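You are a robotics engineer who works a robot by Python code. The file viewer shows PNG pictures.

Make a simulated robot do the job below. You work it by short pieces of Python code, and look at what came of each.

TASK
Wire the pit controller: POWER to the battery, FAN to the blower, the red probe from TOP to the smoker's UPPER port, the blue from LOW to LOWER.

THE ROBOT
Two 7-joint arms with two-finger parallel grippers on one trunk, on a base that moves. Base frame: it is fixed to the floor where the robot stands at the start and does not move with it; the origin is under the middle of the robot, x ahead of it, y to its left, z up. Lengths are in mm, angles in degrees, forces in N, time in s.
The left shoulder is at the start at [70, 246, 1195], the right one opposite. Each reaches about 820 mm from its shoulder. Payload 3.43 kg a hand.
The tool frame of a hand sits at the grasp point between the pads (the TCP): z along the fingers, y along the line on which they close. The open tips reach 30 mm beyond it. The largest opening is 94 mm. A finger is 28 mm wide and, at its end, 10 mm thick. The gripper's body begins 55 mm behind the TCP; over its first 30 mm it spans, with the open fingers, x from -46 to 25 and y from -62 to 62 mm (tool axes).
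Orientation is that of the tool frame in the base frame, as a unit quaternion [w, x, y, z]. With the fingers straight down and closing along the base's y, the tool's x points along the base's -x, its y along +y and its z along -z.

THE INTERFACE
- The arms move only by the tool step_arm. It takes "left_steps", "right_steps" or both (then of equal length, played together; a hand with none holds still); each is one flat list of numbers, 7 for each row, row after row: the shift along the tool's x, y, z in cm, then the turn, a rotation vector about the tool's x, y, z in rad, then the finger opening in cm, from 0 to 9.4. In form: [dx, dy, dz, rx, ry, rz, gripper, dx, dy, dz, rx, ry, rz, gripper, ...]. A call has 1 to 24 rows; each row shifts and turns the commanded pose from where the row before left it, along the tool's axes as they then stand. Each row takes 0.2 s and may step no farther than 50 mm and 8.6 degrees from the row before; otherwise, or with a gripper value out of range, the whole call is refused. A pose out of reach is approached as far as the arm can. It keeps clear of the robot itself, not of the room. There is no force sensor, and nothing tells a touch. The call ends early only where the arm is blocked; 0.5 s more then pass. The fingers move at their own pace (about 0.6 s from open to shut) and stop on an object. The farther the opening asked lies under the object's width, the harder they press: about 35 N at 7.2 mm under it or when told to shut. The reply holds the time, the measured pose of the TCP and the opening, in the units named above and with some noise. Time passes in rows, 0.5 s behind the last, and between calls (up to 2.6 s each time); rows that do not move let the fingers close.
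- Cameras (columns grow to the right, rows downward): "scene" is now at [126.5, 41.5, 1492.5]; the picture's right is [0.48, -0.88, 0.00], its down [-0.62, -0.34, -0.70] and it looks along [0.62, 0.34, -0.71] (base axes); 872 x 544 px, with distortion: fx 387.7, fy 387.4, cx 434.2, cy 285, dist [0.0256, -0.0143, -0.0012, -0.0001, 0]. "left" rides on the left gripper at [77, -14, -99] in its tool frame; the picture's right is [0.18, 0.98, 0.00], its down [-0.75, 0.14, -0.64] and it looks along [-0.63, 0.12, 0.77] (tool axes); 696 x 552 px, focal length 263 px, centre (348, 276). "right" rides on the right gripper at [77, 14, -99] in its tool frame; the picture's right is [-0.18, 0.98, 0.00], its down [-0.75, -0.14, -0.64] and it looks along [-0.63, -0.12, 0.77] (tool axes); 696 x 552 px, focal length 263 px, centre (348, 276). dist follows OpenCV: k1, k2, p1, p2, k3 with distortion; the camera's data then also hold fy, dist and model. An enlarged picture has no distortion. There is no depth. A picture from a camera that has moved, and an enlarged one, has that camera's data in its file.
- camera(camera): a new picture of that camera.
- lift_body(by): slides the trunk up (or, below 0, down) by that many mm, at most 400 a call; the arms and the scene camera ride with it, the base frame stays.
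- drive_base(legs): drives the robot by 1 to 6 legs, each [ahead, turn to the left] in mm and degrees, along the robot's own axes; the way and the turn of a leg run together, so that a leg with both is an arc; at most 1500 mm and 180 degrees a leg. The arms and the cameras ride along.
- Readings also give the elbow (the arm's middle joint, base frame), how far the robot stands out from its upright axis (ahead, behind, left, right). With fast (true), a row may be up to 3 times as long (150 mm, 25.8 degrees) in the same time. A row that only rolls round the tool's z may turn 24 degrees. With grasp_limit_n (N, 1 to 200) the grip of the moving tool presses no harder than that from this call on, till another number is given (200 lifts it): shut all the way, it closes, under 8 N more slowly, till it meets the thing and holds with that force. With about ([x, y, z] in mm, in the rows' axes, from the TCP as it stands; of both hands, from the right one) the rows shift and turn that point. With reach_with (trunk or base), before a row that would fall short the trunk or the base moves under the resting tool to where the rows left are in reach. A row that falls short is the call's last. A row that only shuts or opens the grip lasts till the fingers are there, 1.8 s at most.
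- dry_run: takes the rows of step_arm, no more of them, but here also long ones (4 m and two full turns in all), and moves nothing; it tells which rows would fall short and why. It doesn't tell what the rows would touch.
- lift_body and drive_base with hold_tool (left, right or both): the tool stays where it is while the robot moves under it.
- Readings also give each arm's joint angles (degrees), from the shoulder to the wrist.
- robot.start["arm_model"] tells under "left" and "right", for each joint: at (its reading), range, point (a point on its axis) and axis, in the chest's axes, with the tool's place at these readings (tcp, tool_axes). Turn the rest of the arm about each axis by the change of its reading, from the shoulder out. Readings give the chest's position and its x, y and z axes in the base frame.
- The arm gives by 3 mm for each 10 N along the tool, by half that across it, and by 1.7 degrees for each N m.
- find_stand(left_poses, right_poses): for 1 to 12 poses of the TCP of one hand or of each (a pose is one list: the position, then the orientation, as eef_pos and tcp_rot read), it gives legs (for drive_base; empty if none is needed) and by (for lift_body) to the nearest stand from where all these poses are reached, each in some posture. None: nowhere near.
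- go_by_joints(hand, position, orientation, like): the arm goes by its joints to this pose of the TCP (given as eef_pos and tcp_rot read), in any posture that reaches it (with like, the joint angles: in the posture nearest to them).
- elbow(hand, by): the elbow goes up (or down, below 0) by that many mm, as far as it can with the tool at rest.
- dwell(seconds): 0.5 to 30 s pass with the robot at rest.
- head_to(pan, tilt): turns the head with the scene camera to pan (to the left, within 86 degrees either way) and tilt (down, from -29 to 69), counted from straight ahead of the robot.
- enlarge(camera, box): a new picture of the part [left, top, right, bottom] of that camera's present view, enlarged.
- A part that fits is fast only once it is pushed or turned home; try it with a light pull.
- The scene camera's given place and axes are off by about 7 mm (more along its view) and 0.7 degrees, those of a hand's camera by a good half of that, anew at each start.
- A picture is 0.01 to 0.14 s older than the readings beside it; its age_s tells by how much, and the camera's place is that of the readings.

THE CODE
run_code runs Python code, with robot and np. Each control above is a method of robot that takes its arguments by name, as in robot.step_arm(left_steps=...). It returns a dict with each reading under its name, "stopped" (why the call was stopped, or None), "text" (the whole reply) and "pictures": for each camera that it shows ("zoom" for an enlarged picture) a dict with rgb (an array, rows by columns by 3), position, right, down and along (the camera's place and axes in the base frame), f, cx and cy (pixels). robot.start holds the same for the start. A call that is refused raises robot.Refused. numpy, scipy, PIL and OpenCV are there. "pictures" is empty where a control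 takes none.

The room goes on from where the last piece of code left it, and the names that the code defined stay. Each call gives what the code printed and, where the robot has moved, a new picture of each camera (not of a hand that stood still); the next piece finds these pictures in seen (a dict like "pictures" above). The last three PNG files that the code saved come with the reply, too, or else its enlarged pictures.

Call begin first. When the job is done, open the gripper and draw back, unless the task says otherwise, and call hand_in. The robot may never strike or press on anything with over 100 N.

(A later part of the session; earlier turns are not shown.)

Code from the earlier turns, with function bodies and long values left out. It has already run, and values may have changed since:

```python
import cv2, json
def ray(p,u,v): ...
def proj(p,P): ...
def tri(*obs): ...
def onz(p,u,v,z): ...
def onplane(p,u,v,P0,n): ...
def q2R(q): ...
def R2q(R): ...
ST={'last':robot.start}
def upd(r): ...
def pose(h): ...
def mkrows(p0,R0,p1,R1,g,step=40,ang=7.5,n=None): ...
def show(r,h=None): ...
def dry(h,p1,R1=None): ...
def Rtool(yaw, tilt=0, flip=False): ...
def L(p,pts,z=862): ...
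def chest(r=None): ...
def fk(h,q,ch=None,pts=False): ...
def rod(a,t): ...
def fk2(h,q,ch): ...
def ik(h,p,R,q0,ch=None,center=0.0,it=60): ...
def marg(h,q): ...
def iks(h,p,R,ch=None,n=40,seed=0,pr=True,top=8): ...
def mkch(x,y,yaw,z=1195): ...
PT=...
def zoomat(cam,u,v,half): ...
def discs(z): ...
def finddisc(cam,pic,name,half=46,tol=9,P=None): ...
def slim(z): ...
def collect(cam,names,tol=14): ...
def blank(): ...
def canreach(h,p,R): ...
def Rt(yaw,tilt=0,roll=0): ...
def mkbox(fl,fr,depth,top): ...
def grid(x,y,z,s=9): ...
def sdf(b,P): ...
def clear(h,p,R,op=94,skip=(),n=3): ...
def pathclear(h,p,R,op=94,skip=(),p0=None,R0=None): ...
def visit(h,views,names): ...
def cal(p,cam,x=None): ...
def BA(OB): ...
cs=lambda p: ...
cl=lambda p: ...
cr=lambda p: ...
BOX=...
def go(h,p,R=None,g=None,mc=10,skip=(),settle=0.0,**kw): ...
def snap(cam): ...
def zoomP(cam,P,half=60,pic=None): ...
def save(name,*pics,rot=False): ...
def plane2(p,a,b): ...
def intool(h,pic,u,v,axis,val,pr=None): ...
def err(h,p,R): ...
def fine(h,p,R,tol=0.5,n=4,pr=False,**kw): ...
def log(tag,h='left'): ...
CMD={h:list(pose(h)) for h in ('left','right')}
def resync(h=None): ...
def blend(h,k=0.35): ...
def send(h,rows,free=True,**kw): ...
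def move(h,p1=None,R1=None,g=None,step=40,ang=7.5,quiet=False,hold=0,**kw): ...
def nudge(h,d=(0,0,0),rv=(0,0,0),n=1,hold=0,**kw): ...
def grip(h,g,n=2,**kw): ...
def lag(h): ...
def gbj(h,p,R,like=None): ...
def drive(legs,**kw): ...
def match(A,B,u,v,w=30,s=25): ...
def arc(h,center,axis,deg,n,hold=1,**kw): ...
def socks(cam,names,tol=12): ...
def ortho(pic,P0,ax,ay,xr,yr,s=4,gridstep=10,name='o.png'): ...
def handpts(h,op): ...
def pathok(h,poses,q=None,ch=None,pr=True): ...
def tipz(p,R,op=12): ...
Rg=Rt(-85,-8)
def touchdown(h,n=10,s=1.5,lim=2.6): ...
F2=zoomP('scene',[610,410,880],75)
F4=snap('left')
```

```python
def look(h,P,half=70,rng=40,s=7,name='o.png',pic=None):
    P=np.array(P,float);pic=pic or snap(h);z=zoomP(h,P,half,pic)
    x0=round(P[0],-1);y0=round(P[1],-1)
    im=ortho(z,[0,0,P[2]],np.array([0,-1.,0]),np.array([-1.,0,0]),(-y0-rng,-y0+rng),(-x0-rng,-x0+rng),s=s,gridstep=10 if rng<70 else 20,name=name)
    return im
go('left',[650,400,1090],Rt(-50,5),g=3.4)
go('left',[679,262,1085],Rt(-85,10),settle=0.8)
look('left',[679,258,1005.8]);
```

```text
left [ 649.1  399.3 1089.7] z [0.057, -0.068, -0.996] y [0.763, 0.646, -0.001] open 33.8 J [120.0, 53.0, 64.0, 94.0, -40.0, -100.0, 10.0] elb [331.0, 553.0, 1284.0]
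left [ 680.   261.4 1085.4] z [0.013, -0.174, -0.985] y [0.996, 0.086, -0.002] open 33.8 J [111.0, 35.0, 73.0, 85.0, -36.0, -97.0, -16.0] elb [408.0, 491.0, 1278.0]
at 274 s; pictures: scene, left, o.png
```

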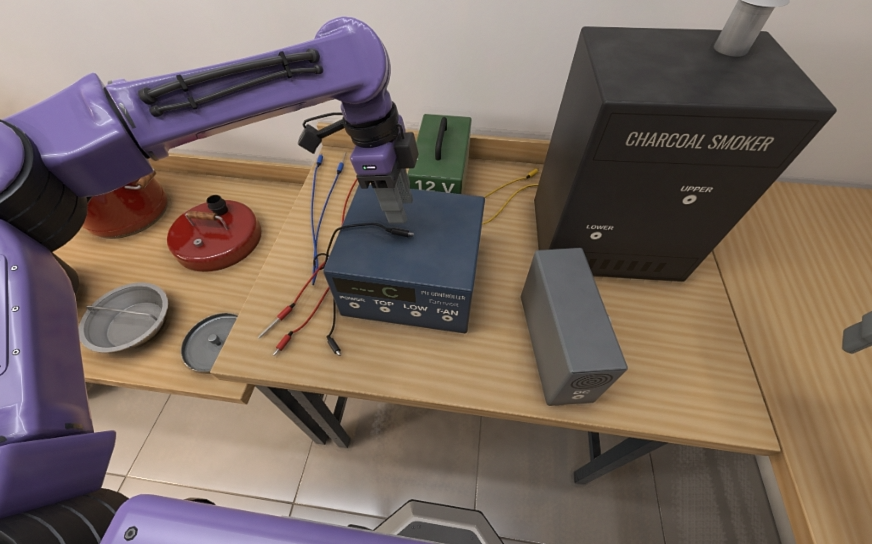

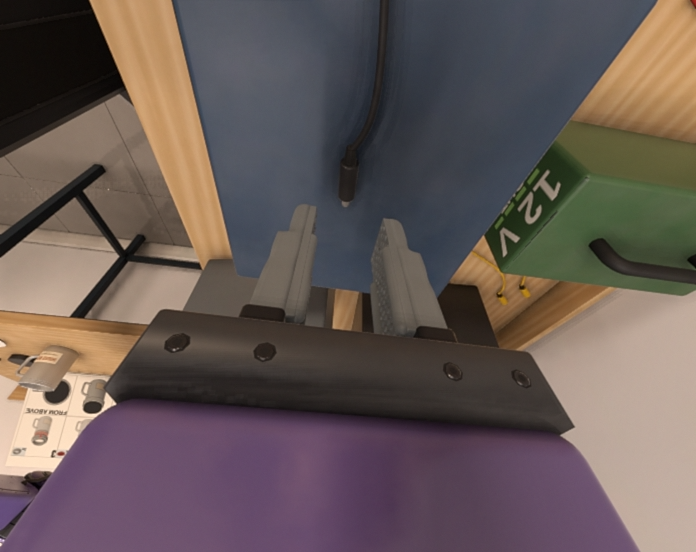

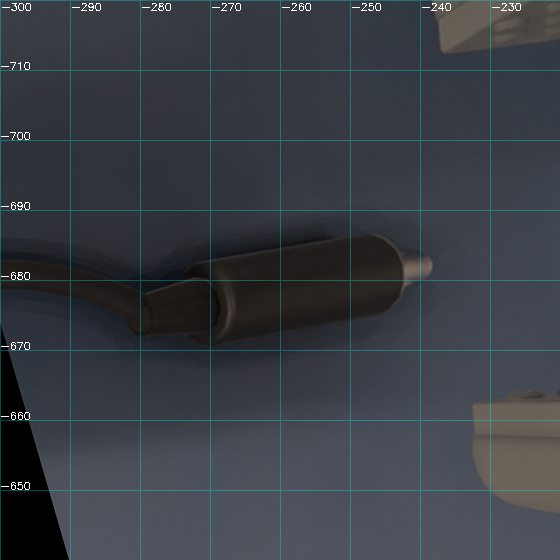

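```python
def graspat(h,c,yaw,tilt,zs,back=0.0,op=3.0,r=5.5,touch=True,mc=4):
    # c: xy of the body's centre; the finger's mid line crosses the plug axis 'back' mm behind it
    R=Rt(yaw,tilt);f=np.array([np.cos(np.radians(yaw)),np.sin(np.radians(yaw)),0])
    t=np.radians(tilt);drop=30*np.cos(t)+14*abs(np.sin(t))
    zt=zs+drop+0.3;pz=(zt-(zs+r))/np.cos(t)
    pg=np.array([c[0],c[1],zs+r])-f*back-R[:,2]*pz
    cl_=[x for x in clear(h,pg,R,op*10,n=8) if not (x[1]=='finger' and x[2] in ('table','ctl') and x[0]>-1.5 and x[0]<1.5)]
    print('clear',cl_[:3])
    if cl_[0][0]<mc: raise Exception('too near')
    go(h,pg+[0,0,30],R,g=op,mc=mc,step=25)
    move(h,pg+[0,0,4],R,step=9,hold=2,quiet=True)
    if touch:
        l=touchdown(h,lim=1.8);nudge(h,(0,0,-l[2]-0.3),hold=1,free=False)
    else: move(h,pg,R,step=2,hold=2,quiet=True,free=False)
    grip(h,0,3);lag(h)
    p,Rm=pose(h)
    return Rm.T@(np.array([c[0],c[1],zs+r])-p),Rm.T@f
c_,a_=graspat('left',(679,258),-81,10,1000.3);print(c_,a_)
go('left',[665,330,1100],Rt(-81,10),mc=-1,step=15)
go('left',[650,385,1180],Rt(-81,40),step=15,settle=0.5)
U1=zoomP('scene',[640,390,960],110)
go('left',[640,390,1260],Rt(-81,60),step=12,settle=0.5)
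U2=zoomP('scene',[640,390,980],120)
save('a.png',U1,U2)
```

```text
clear [(81.9, 'body', 'ctl'), (106.7, 'cam', 'ctl'), (141.6, 'finger', 'batt')]
left [ 677.9  262.7 1060.7] z [0.026, -0.172, -0.985] y [0.988, 0.153, -0.001] open 29.8 J [110.0, 36.0, 71.0, 88.0, -40.0, -92.0, -14.0] elb [404.0, 494.0, 1268.0]
touch [ 677.6  265.6 1032.4] tipz 1000.41 lag [ 0.78 -2.08 -2.48]
opening 10.6
pos [ 676.6  264.4 1033. ] lag [ 1.78 -0.88 -0.9 ] [ 0.1  -0.14 -0.34] open 10.6
[-1.84  1.42 27.95] [-0.98 -0.    0.18]
left [ 664.3  330.5 1101.4] z [0.025, -0.173, -0.985] y [0.987, 0.161, -0.003] open 10.6 J [114.0, 46.0, 72.0, 89.0, -35.0, -100.0, -16.0] elb [368.0, 532.0, 1278.0]
left [ 648.6  384.6 1179.9] z [0.104, -0.633, -0.767] y [0.988, 0.156, 0.005] open 10.6 J [112.0, 61.0, 81.0, 85.0, -14.0, -100.0, -32.0] elb [308.0, 575.0, 1254.0]
left [ 638.7  390.4 1259.6] z [0.136, -0.857, -0.497] y [0.988, 0.157, -0.002] open 10.6 J [113.0, 64.0, 85.0, 81.0, 4.0, -99.0, -34.0] elb [296.0, 582.0, 1249.0]
at 291 s; pictures: scene, left, a.png
```

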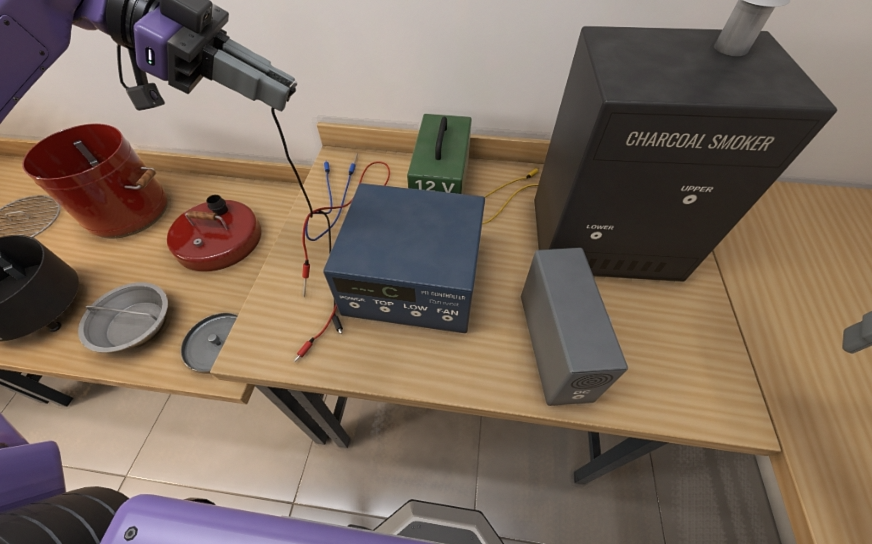

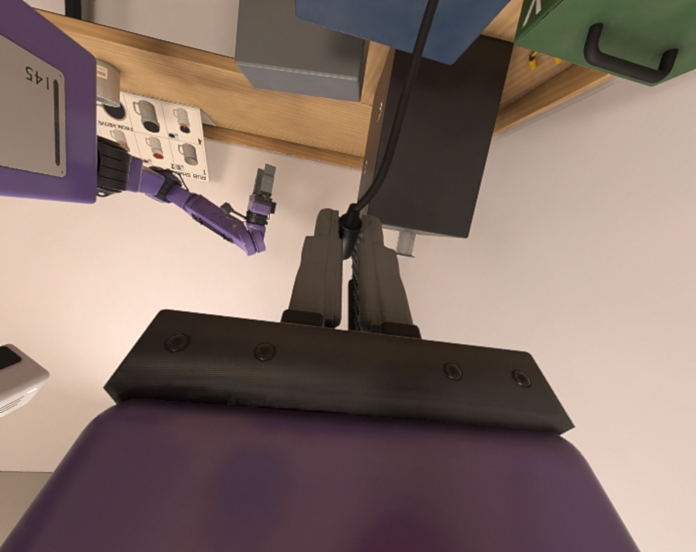

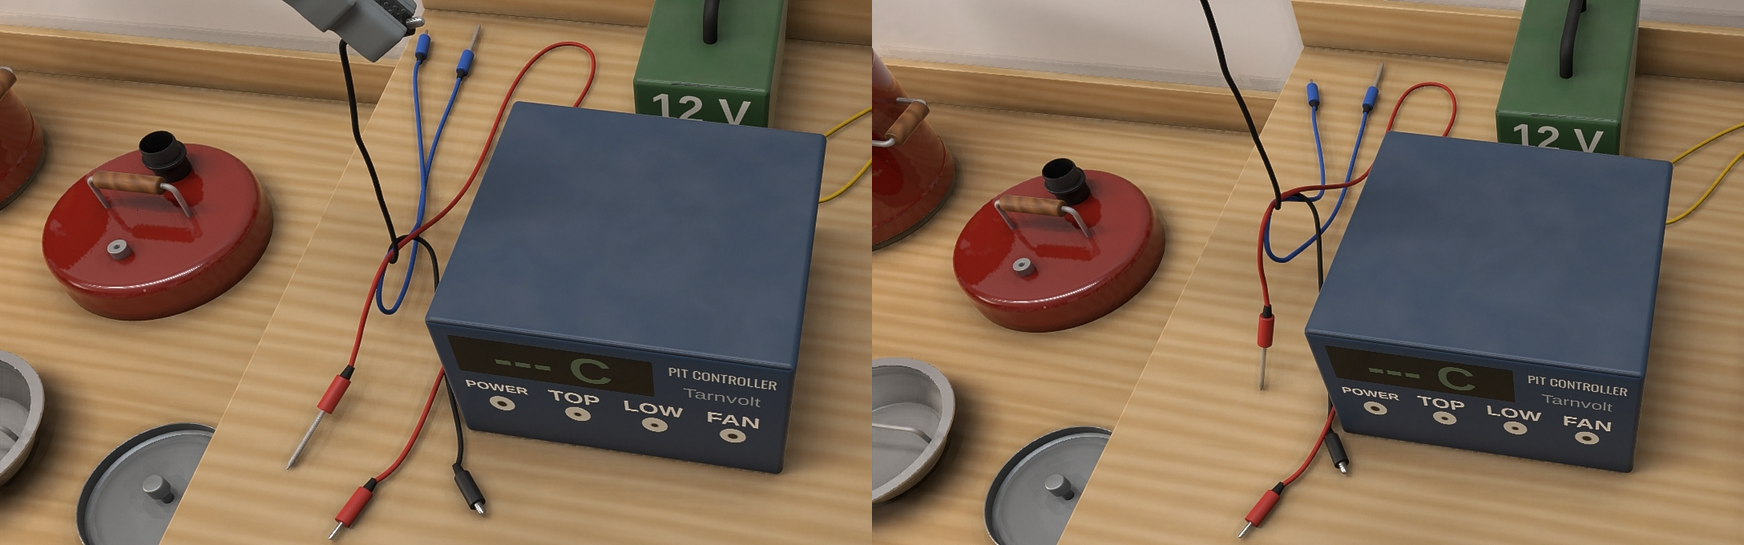

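```python
r=upd(robot.head_to(pan=35,tilt=45))
go('left',[630,410,1330],Rt(-81,75),step=12,settle=0.8)
U1=zoomP('scene',[640,390,1030],150)
go('left',[625,420,1400],Rt(-81,85),step=12,settle=1.0)
U2=zoomP('scene',[640,390,1050],170)
save('a.png',U1,U2)
```

```text
left [ 627.9  411.6 1329.8] z [0.149, -0.953, -0.263] y [0.988, 0.155, -0.001] open 10.6 J [114.0, 65.0, 88.0, 75.0, 17.0, -101.0, -34.0] elb [288.0, 581.0, 1254.0]
left [ 625.3  420.3 1399.1] z [0.155, -0.984, -0.084] y [0.988, 0.156, 0.003] open 10.6 J [113.0, 63.0, 95.0, 69.0, 24.0, -101.0, -31.0] elb [296.0, 579.0, 1261.0]
at 301 s; pictures: scene, left, a.png
```

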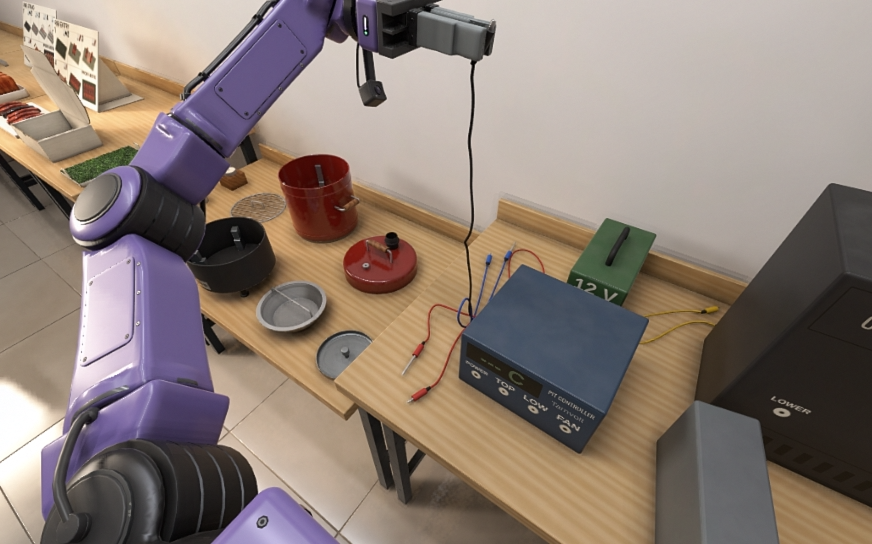

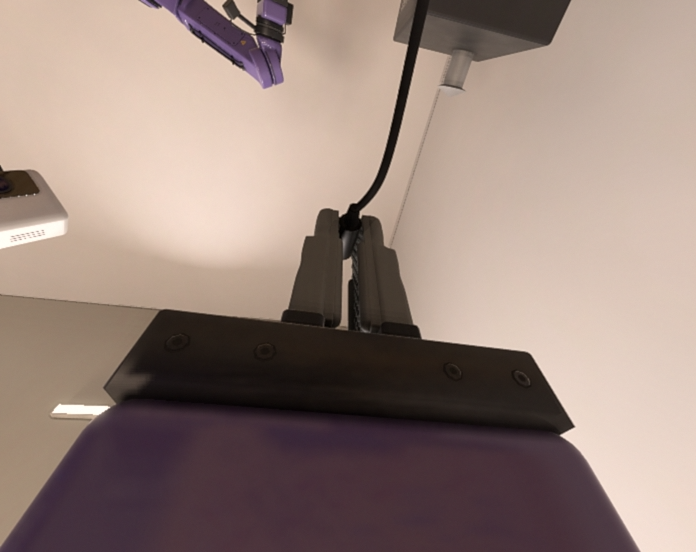

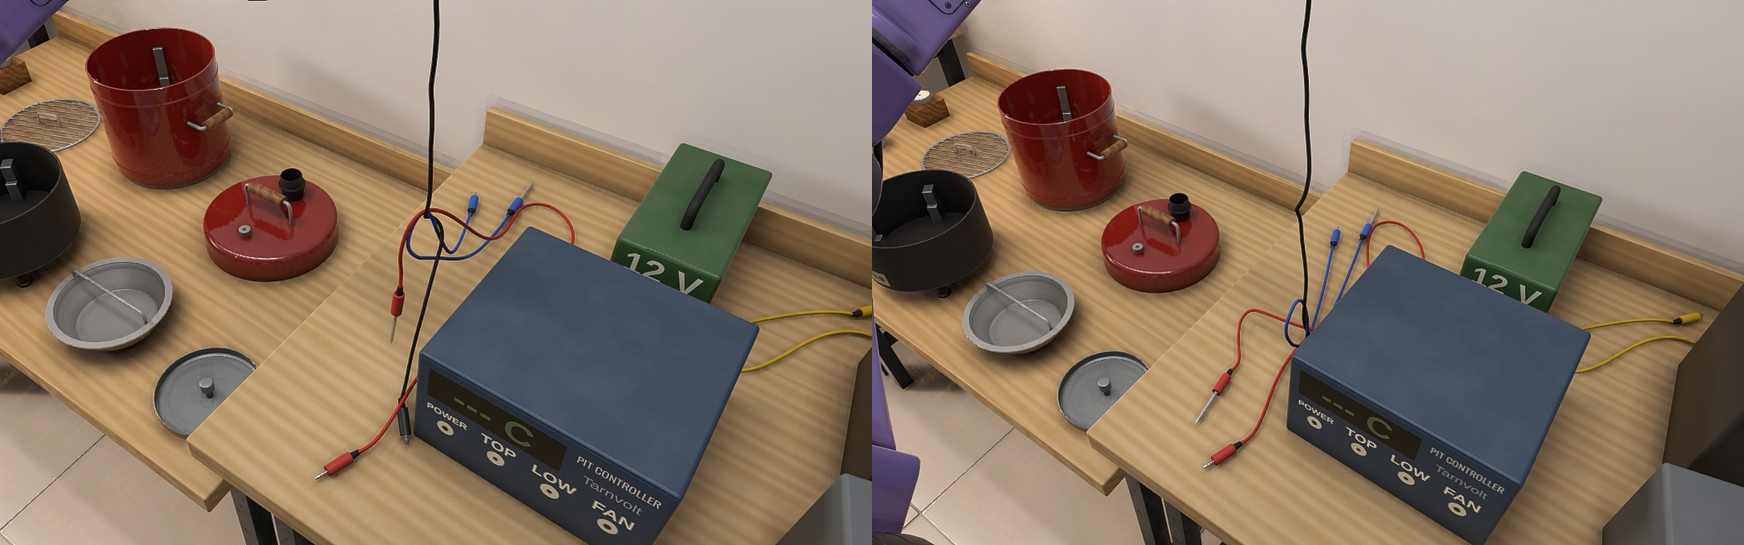

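```python
r=upd(robot.head_to(pan=35,tilt=35))
go('left',[620,440,1470],Rt(-81,90),step=12,settle=0.8)
U1=zoomP('scene',[640,400,930],90)
go('left',[615,440,1545],Rt(-81,95),step=12,settle=1.0)
U2=zoomP('scene',[640,400,960],100)
save('a.png',U1,U2)
```

```text
left [ 618.4  438.4 1469.3] z [0.157, -0.988, 0.0] y [0.988, 0.157, 0.0] open 10.6 J [118.0, 57.0, 96.0, 57.0, 29.0, -107.0, -22.0] elb [315.0, 562.0, 1286.0]
left [ 613.5  439.8 1544.7] z [0.156, -0.984, 0.091] y [0.988, 0.157, 0.002] open 10.6 J [124.0, 48.0, 97.0, 42.0, 33.0, -110.0, -15.0] elb [337.0, 533.0, 1322.0]
at 310 s; pictures: scene, left, a.png
```

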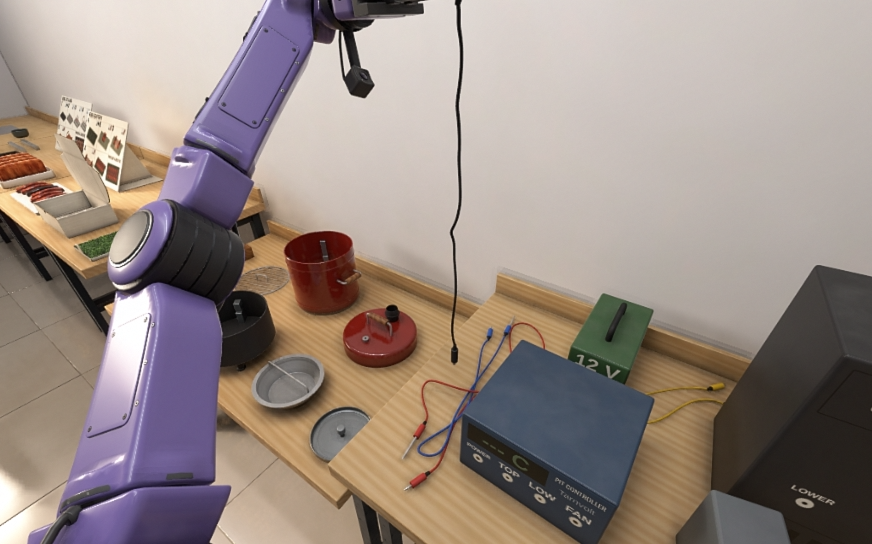

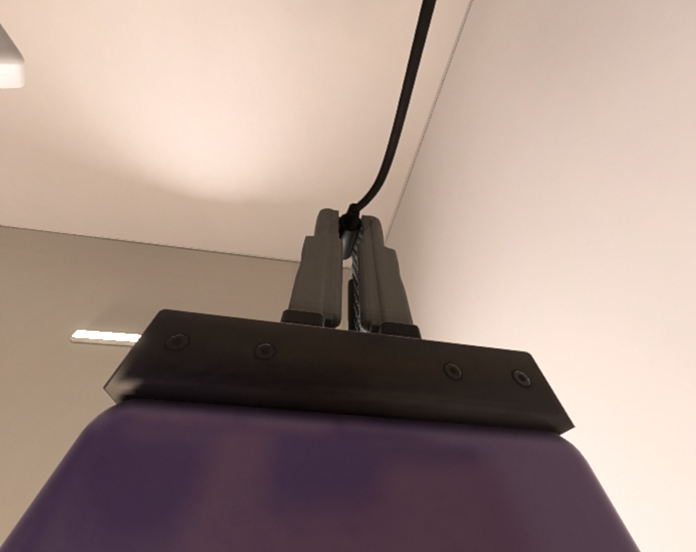

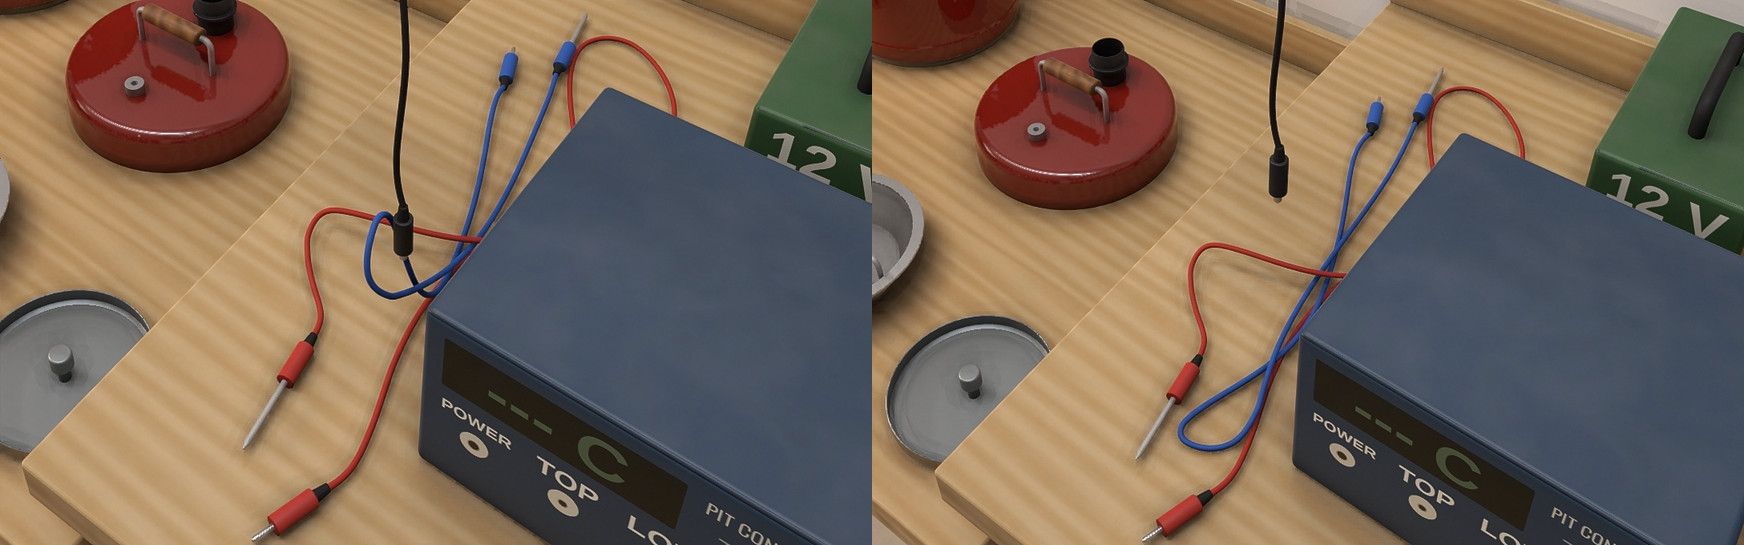

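```python
def goplug(h,P,R,c=np.array([0,0,27.]),**kw): return go(h,np.array(P,float)-R@c,R,**kw)
r=upd(robot.head_to(pan=15,tilt=42))
goplug('left',[635,300,1560],Rt(-81,95),step=15)
goplug('left',[635,175,1560],Rt(-81,95),step=10,settle=2.0)
U1=snap('scene')
print(proj(U1,[635,175,1040]))
U1=zoomP('scene',[640,200,1030],90,U1)
```

```text
left [ 632.1  327.8 1556.1] z [0.157, -0.984, 0.088] y [0.987, 0.158, 0.003] open 10.6 J [125.0, 46.0, 96.0, 58.0, 24.0, -87.0, -26.0] elb [343.0, 522.0, 1324.0]
left [ 630.7  202.7 1556.2] z [0.156, -0.984, 0.091] y [0.988, 0.157, 0.002] open 10.6 J [126.0, 40.0, 95.0, 70.0, 16.0, -64.0, -33.0] elb [359.0, 502.0, 1338.0]
[480.73 353.07]
at 320 s; pictures: scene, left, 532_zoom.png
```

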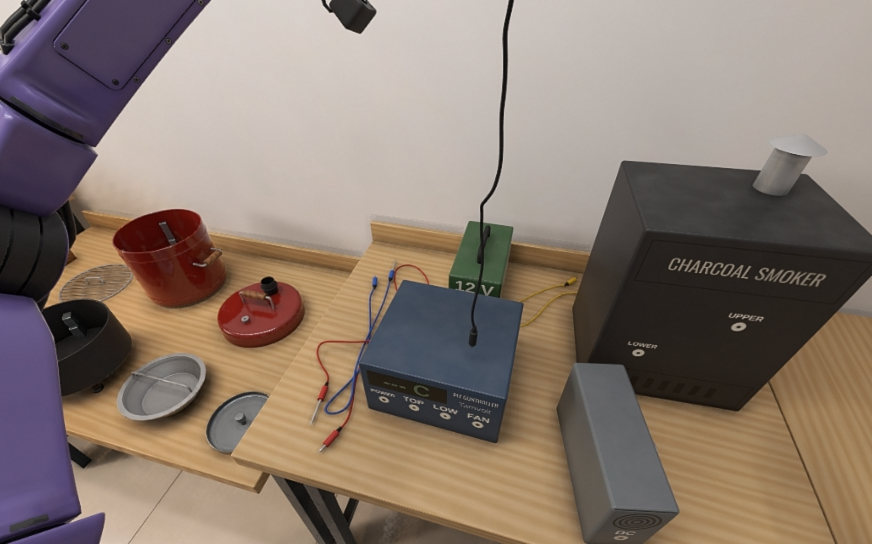

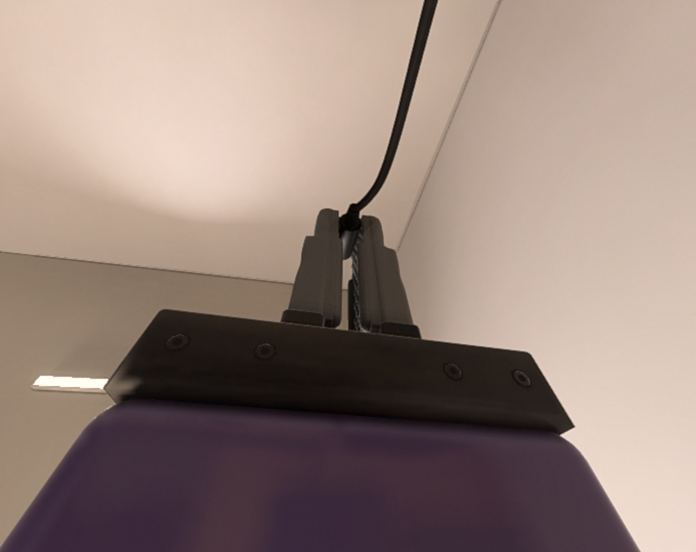

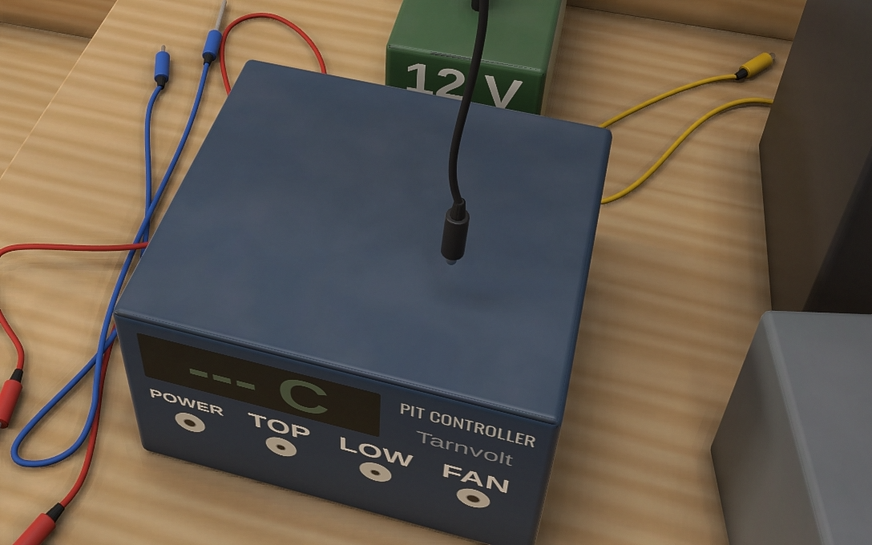

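```python
print(onplane(U1,451,264,[635,0,0],np.array([1.,0,0])))
goplug('left',[640,175,1520],Rt(-81,95),step=8)
goplug('left',[640,225,1470],Rt(-81,92),step=8)
goplug('left',[640,310,1370],Rt(-81,85),step=12,settle=0.5)
U1=zoomP('scene',[680,240,1030],90)
goplug('left',[690,335,1290],Rt(-81,75),step=12)
goplug('left',[745,320,1200],Rt(-81,55),step=12,settle=0.5)
U2=zoomP('scene',[680,240,1030],90)
save('a.png',U1,U2)
```

```text
[ 635.    191.99 1046.28]
left [ 637.7  201.9 1518.8] z [0.156, -0.984, 0.091] y [0.988, 0.157, 0.002] open 10.6 J [122.0, 43.0, 95.0, 76.0, 16.0, -61.0, -38.0] elb [354.0, 516.0, 1322.0]
left [ 637.1  250.5 1469.6] z [0.159, -0.987, 0.035] y [0.987, 0.158, -0.006] open 10.6 J [120.0, 51.0, 93.0, 81.0, 16.0, -67.0, -38.0] elb [336.0, 547.0, 1298.0]
left [ 634.9  338.3 1372.7] z [0.16, -0.983, -0.091] y [0.987, 0.161, 0.002] open 10.6 J [114.0, 63.0, 89.0, 83.0, 18.0, -82.0, -41.0] elb [297.0, 576.0, 1264.0]
left [ 686.9  361.3 1295.2] z [0.152, -0.955, -0.257] y [0.988, 0.157, 0.002] open 10.6 J [109.0, 56.0, 87.0, 70.0, 14.0, -93.0, -43.0] elb [334.0, 559.0, 1254.0]
left [ 743.4  341.  1214.5] z [0.129, -0.805, -0.579] y [0.987, 0.158, -0.001] open 10.6 J [109.0, 41.0, 78.0, 57.0, 3.0, -97.0, -43.0] elb [389.0, 517.0, 1267.0]
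at 334 s; pictures: scene, left, a.png
```

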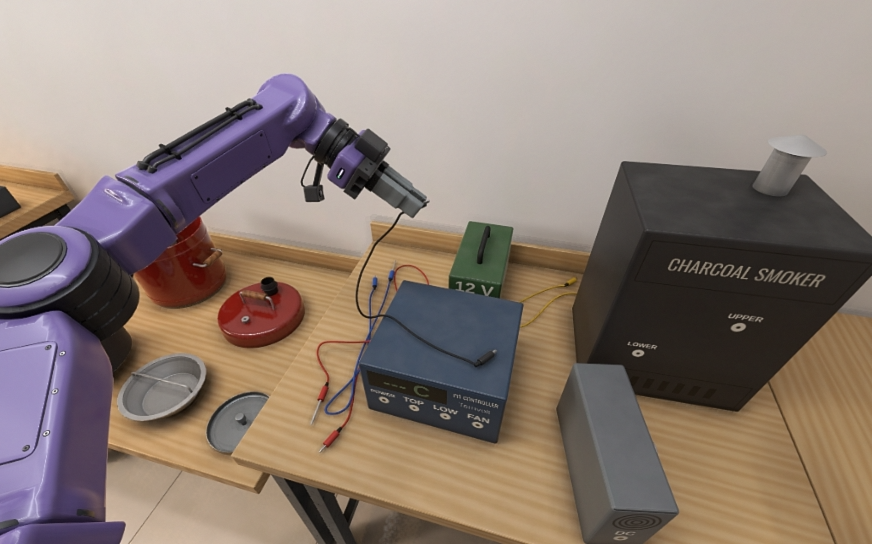

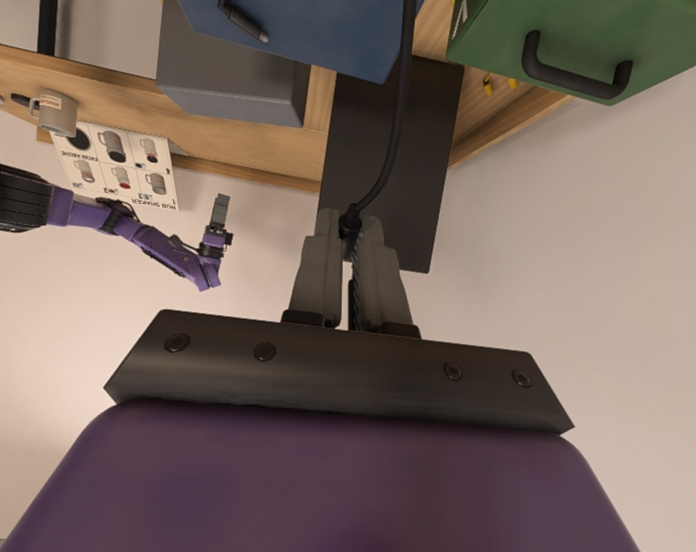

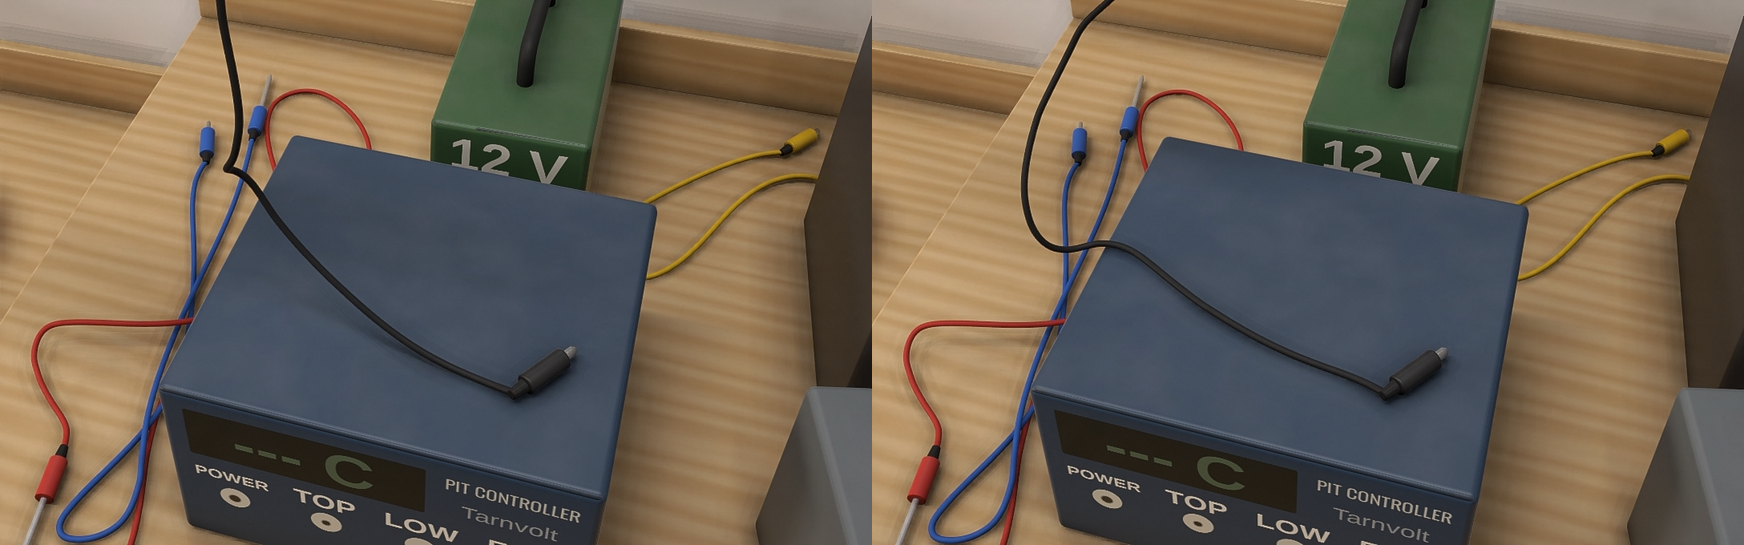

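```python
goplug('left',[735,250,1100],Rt(-81,25),step=12)
goplug('left',[725,235,1015],Rt(-81,10),step=12,mc=2)
l=touchdown('left',s=2);nudge('left',(0,0,-l[2]),hold=1,free=False)
grip('left',2.6,2)
nudge('left',(0,0,70),n=4,hold=1)
r=upd(robot.head_to(pan=10,tilt=52))
```

```text
left [ 732.7  260.7 1124. ] z [0.063, -0.419, -0.906] y [0.988, 0.155, -0.003] open 10.6 J [115.0, 30.0, 66.0, 70.0, -20.0, -88.0, -31.0] elb [409.0, 470.0, 1297.0]
left [ 723.9  239.7 1042.6] z [0.025, -0.17, -0.985] y [0.988, 0.157, -0.002] open 10.6 J [114.0, 22.0, 58.0, 73.0, -30.0, -83.0, -25.0] elb [432.0, 435.0, 1292.0]
touch [ 724.4  239.3 1033.9] tipz 1001.88 lag [-0.26  0.36 -3.96]
opening 25.6
at 349 s; pictures: scene, left
```

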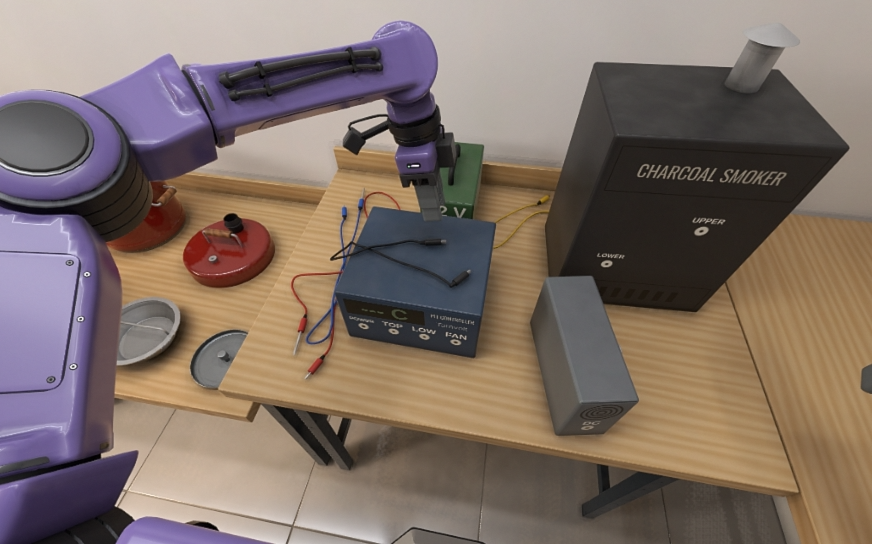

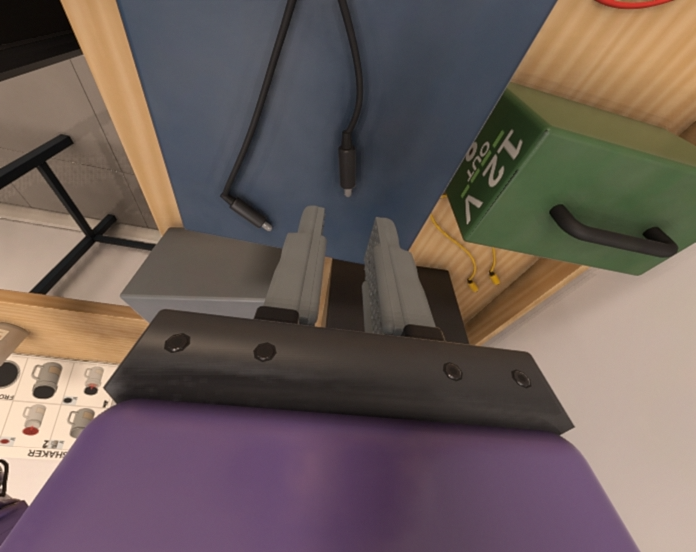

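```python
go('left',[700,270,1110],Rt(5.7,0),g=0.0)
drive([[108,0]])
Rp=Rt(5.7,-3);fw=np.array([np.cos(np.radians(5.7)),np.sin(np.radians(5.7)),0])
go('left',[824,261,1060],Rp)
go('left',[824,261,962],Rp,mc=3,step=15)
nudge('left',-fw*9,n=4,hold=1,free=False);lag('left')
def push(h,d,total,s=4,maxlag=12):
    done=0
    while done<total:
        nudge(h,d*s,n=3,hold=1,free=False);done+=s;l=lag(h)
        if l@d>maxlag: print('LIMIT');break
push('left',-fw,36)
```

```text
left [ 701.5  270.7 1111.4] z [-0.0, 0.004, -1.0] y [-0.102, 0.995, 0.004] open 0.0 J [134.0, 13.0, 36.0, 75.0, -10.0, -87.0, 56.0] elb [399.0, 395.0, 1377.0]
base [250.3, 81.0, 6.8] None
left [ 808.1  282.1 1109.1] z [-0.004, 0.006, -1.0] y [-0.1, 0.995, 0.006] open 0.0 J [134.0, 13.0, 36.0, 75.0, -10.0, -87.0, 56.0] elb [504.0, 403.0, 1378.0]
right [ 658.2 -331.2 1130.9] z [0.084, -0.021, -0.996] y [0.258, 0.966, 0.001] open 94.2 J [97.0, 101.0, 106.0, 121.0, -32.0, -136.0, 93.0] elb [352.0, -446.0, 1198.0]
left [ 822.5  259.5 1060.2] z [-0.05, -0.009, -0.999] y [-0.102, 0.995, -0.003] open 0.0 J [126.0, 8.0, 36.0, 69.0, -9.0, -85.0, 55.0] elb [536.0, 385.0, 1345.0]
left [824.5 261.  962.1] z [-0.05, -0.009, -0.999] y [-0.102, 0.995, -0.003] open 0.0 J [116.0, 6.0, 34.0, 69.0, -16.0, -73.0, 52.0] elb [558.0, 380.0, 1303.0]
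pos [815.5 261.5 963. ] lag [-0.28 -1.39 -0.97] [ 0.11  0.2  -0.1 ] open 0.0
pos [814.5 262.  963.9] lag [-3.26 -2.29 -1.87] [-0.01  0.43 -0.1 ] open 0.0
pos [814.2 262.1 963.8] lag [-6.94 -2.79 -1.76] [0.2  0.9  0.01] open 0.0
pos [814.1 262.1 963.8] lag [-10.82  -3.19  -1.76] [ 0.07  1.01 -0.1 ] open 0.0
pos [810.2 260.7 962.2] lag [-10.9   -2.18  -0.17] [ 0.18  1.13 -0.1 ] open 0.0
pos [806.1 260.7 962.6] lag [-10.78  -2.58  -0.57] [ 0.18  1.13 -0.1 ] open 0.0
pos [802.1 261.4 962.5] lag [-10.76  -3.68  -0.47] [ 0.07  1.01 -0.1 ] open 0.0
pos [796.4 260.  964.6] lag [-9.04 -2.67 -2.57] [ 0.07  1.01 -0.1 ] open 0.0
pos [795.3 259.2 963.9] lag [-11.92  -2.27  -1.87] [-0.05  1.   -0.33] open 0.0
LIMIT
at 366 s; pictures: scene, right, left
```

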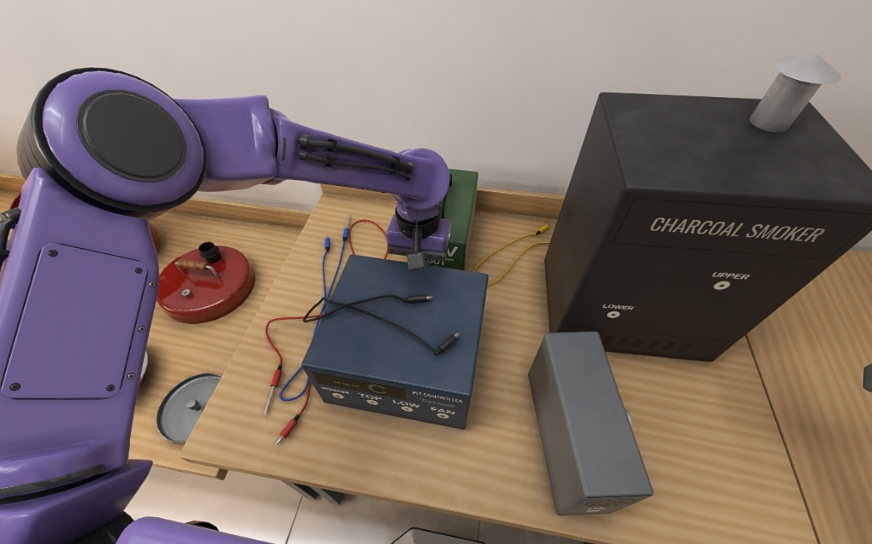

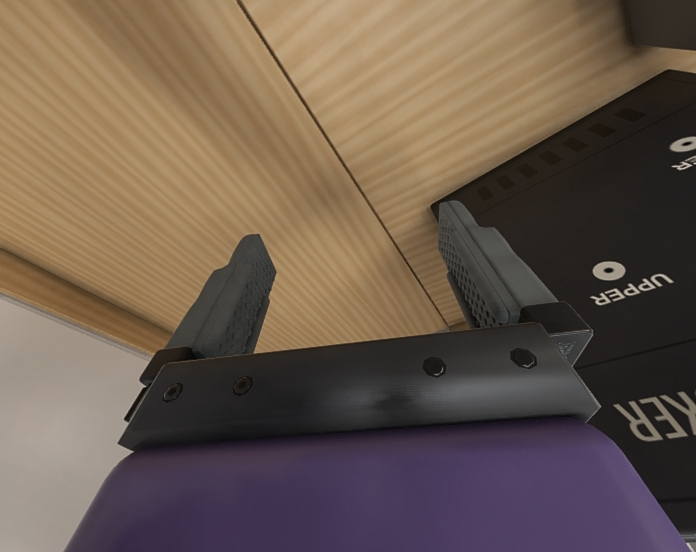

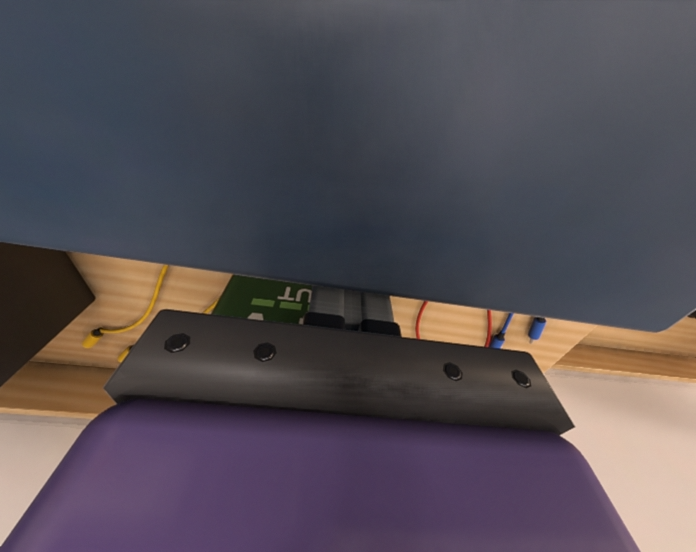

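```python
push('left',-fw,44,maxlag=13.2)
print(ST['last']['chest position'])
nudge('left',fw*18+[0,1.5,0],n=5,hold=1,free=False);lag('left')
nudge('left',(0,0,110),n=6,hold=2)
```

```text
pos [788.6 260.2 962.7] lag [-9.2  -3.67 -0.67] [ 0.07  1.01 -0.33] open 0.0
pos [787.2 258.3 962.4] lag [-11.78  -2.17  -0.37] [ 0.07  1.01 -0.1 ] open 0.0
pos [782.5 258.7 963.2] lag [-11.06  -2.96  -1.17] [ 0.07  1.01 -0.22] open 0.0
pos [778.3 256.7 962.4] lag [-10.84  -1.36  -0.37] [ 0.07  1.01 -0.1 ] open 0.0
pos [774.5 258.3 961.6] lag [-11.02  -3.36   0.43] [ 0.07  1.01 -0.33] open 0.0
pos [771.7 257.7 963. ] lag [-12.2   -3.16  -0.97] [ 0.06  1.12 -0.21] open 0.0
pos [767.9 258.9 963.1] lag [-12.38  -4.75  -1.07] [ 0.18  1.13 -0.1 ] open 0.0
pos [763.1 257.8 962.7] lag [-11.56  -4.05  -0.67] [ 0.18  1.13 -0.21] open 0.0
pos [761.2 256.5 961.5] lag [-13.64  -3.15   0.53] [ 0.18  1.13 -0.21] open 0.0
LIMIT
[256.0, 79.4, 1192.1]
pos [766.1 259.9 962.2] lag [-0.63 -3.26 -0.17] [ 0.12  0.09 -0.1 ] open 0.0
at 379 s; pictures: scene, right, left
```

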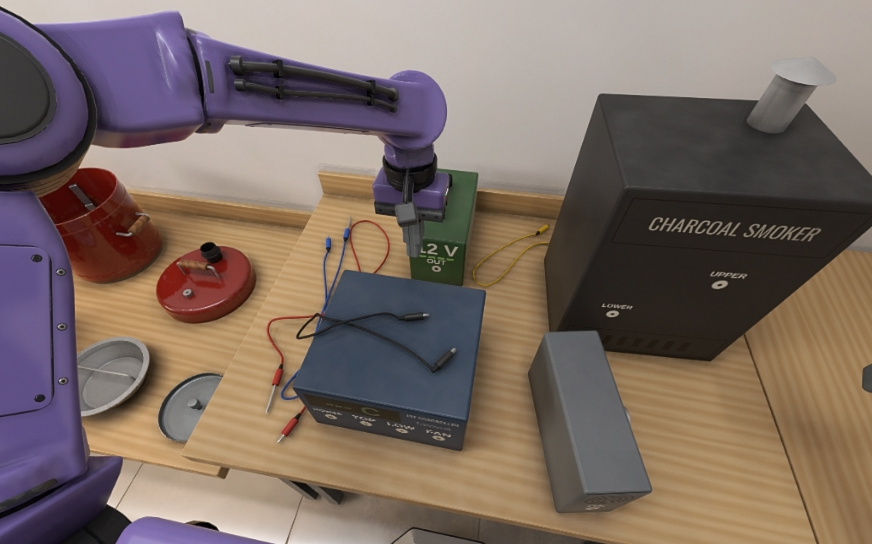

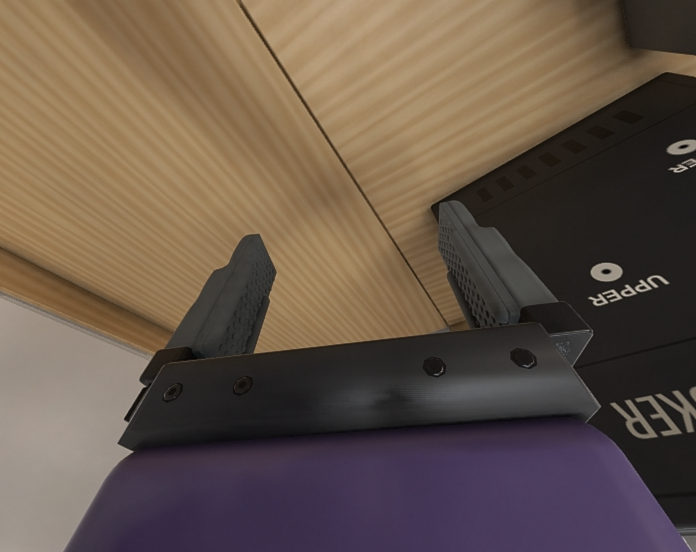

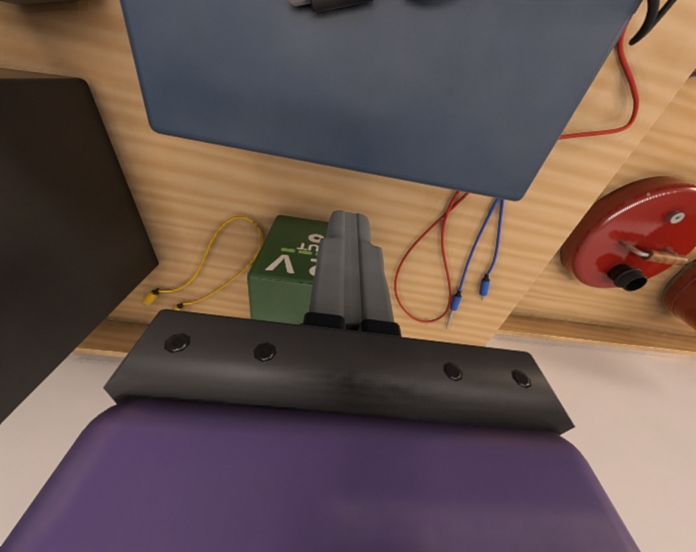

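```python
pic=snap('left')
a=onz(pic,152,131,999);b=onz(pic,520,200,999);print(a,b,np.degrees(np.arctan2(a[0]-b[0],b[1]-a[1])))
d=(b-a)/np.linalg.norm(b-a);n=np.array([d[1],-d[0],0]);m=(a+b)/2+n*0.7
BOX['ctl']=mkbox((m-n*215.5+d*118.5)[:2],(m-n*215.5-d*118.5)[:2],215.5,1000.3);print(BOX['ctl'])
PT['OUT']=np.array([848.1,248.6,911.])
def multi(h,name,views,tol=8):
    obs=[]
    for p,R in views:
        try: go(h,p,R,settle=0.8,mc=8)
        except Exception as e: print(e);continue
        pic=snap(h);u,v=proj(pic,PT[name]);z=cal(zoomat(h,u,v,46),h);best=None
        for d in discs(z):
            o,dr=ray(z,d[0],d[1]);e=np.linalg.norm(np.cross(PT[name]-o,dr))
            if e<tol and (best is None or e<best[0]):best=(e,d)
        if best: obs.append((z,best[1][0],best[1][1]));print('  found',round(best[0],2),best[1])
        else: print('  none');obs.append((z,None,None))
    return obs
grip('left',7.0,1)
ob=multi('left','OUT',[([815,245,1010],Rt(7,8)),([812,245,965],Rt(7,10)),([825,290,1000],Rt(-35,12)),([825,205,1000],Rt(45,12))])
save('a.png',*[dict(rgb=cv2.resize(o[0]['rgb'],None,fx=.5,fy=.5)) for o in ob])
```

```text
[754.78 139.88 999.  ] [729.4  371.62 999.  ] 6.249430754803075
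{'c': array([635.67, 244.1 , 929.8 ]), 'R': array([[ 0.99, -0.11,  0.  ],
       [ 0.11,  0.99,  0.  ],
       [ 0.  ,  0.  ,  1.  ]]), 'h': array([107.75, 118.5 ,  70.5 ])}
opening 70.0
left [ 816.1  245.2 1010. ] z [0.137, 0.016, -0.99] y [-0.118, 0.993, -0.0] open 70.0 J [129.0, 7.0, 32.0, 84.0, -25.0, -60.0, 57.0] elb [526.0, 377.0, 1357.0]
  found 1.63 [343.8  264.42  74.38 133.25   0.01   0.16 345.23 261.85]
left [812.  243.7 963.6] z [0.174, 0.028, -0.984] y [-0.117, 0.993, 0.008] open 70.0 J [126.0, 4.0, 29.0, 86.0, -30.0, -50.0, 58.0] elb [538.0, 368.0, 1345.0]
  found 1.63 [351.58 261.96 105.84 154.76   0.01   0.15 353.16 259.02]
too near (-4.8, 'finger', 'batt')
too near (-2.0, 'finger', 'batt')
at 383 s; pictures: scene, left, a.png
```

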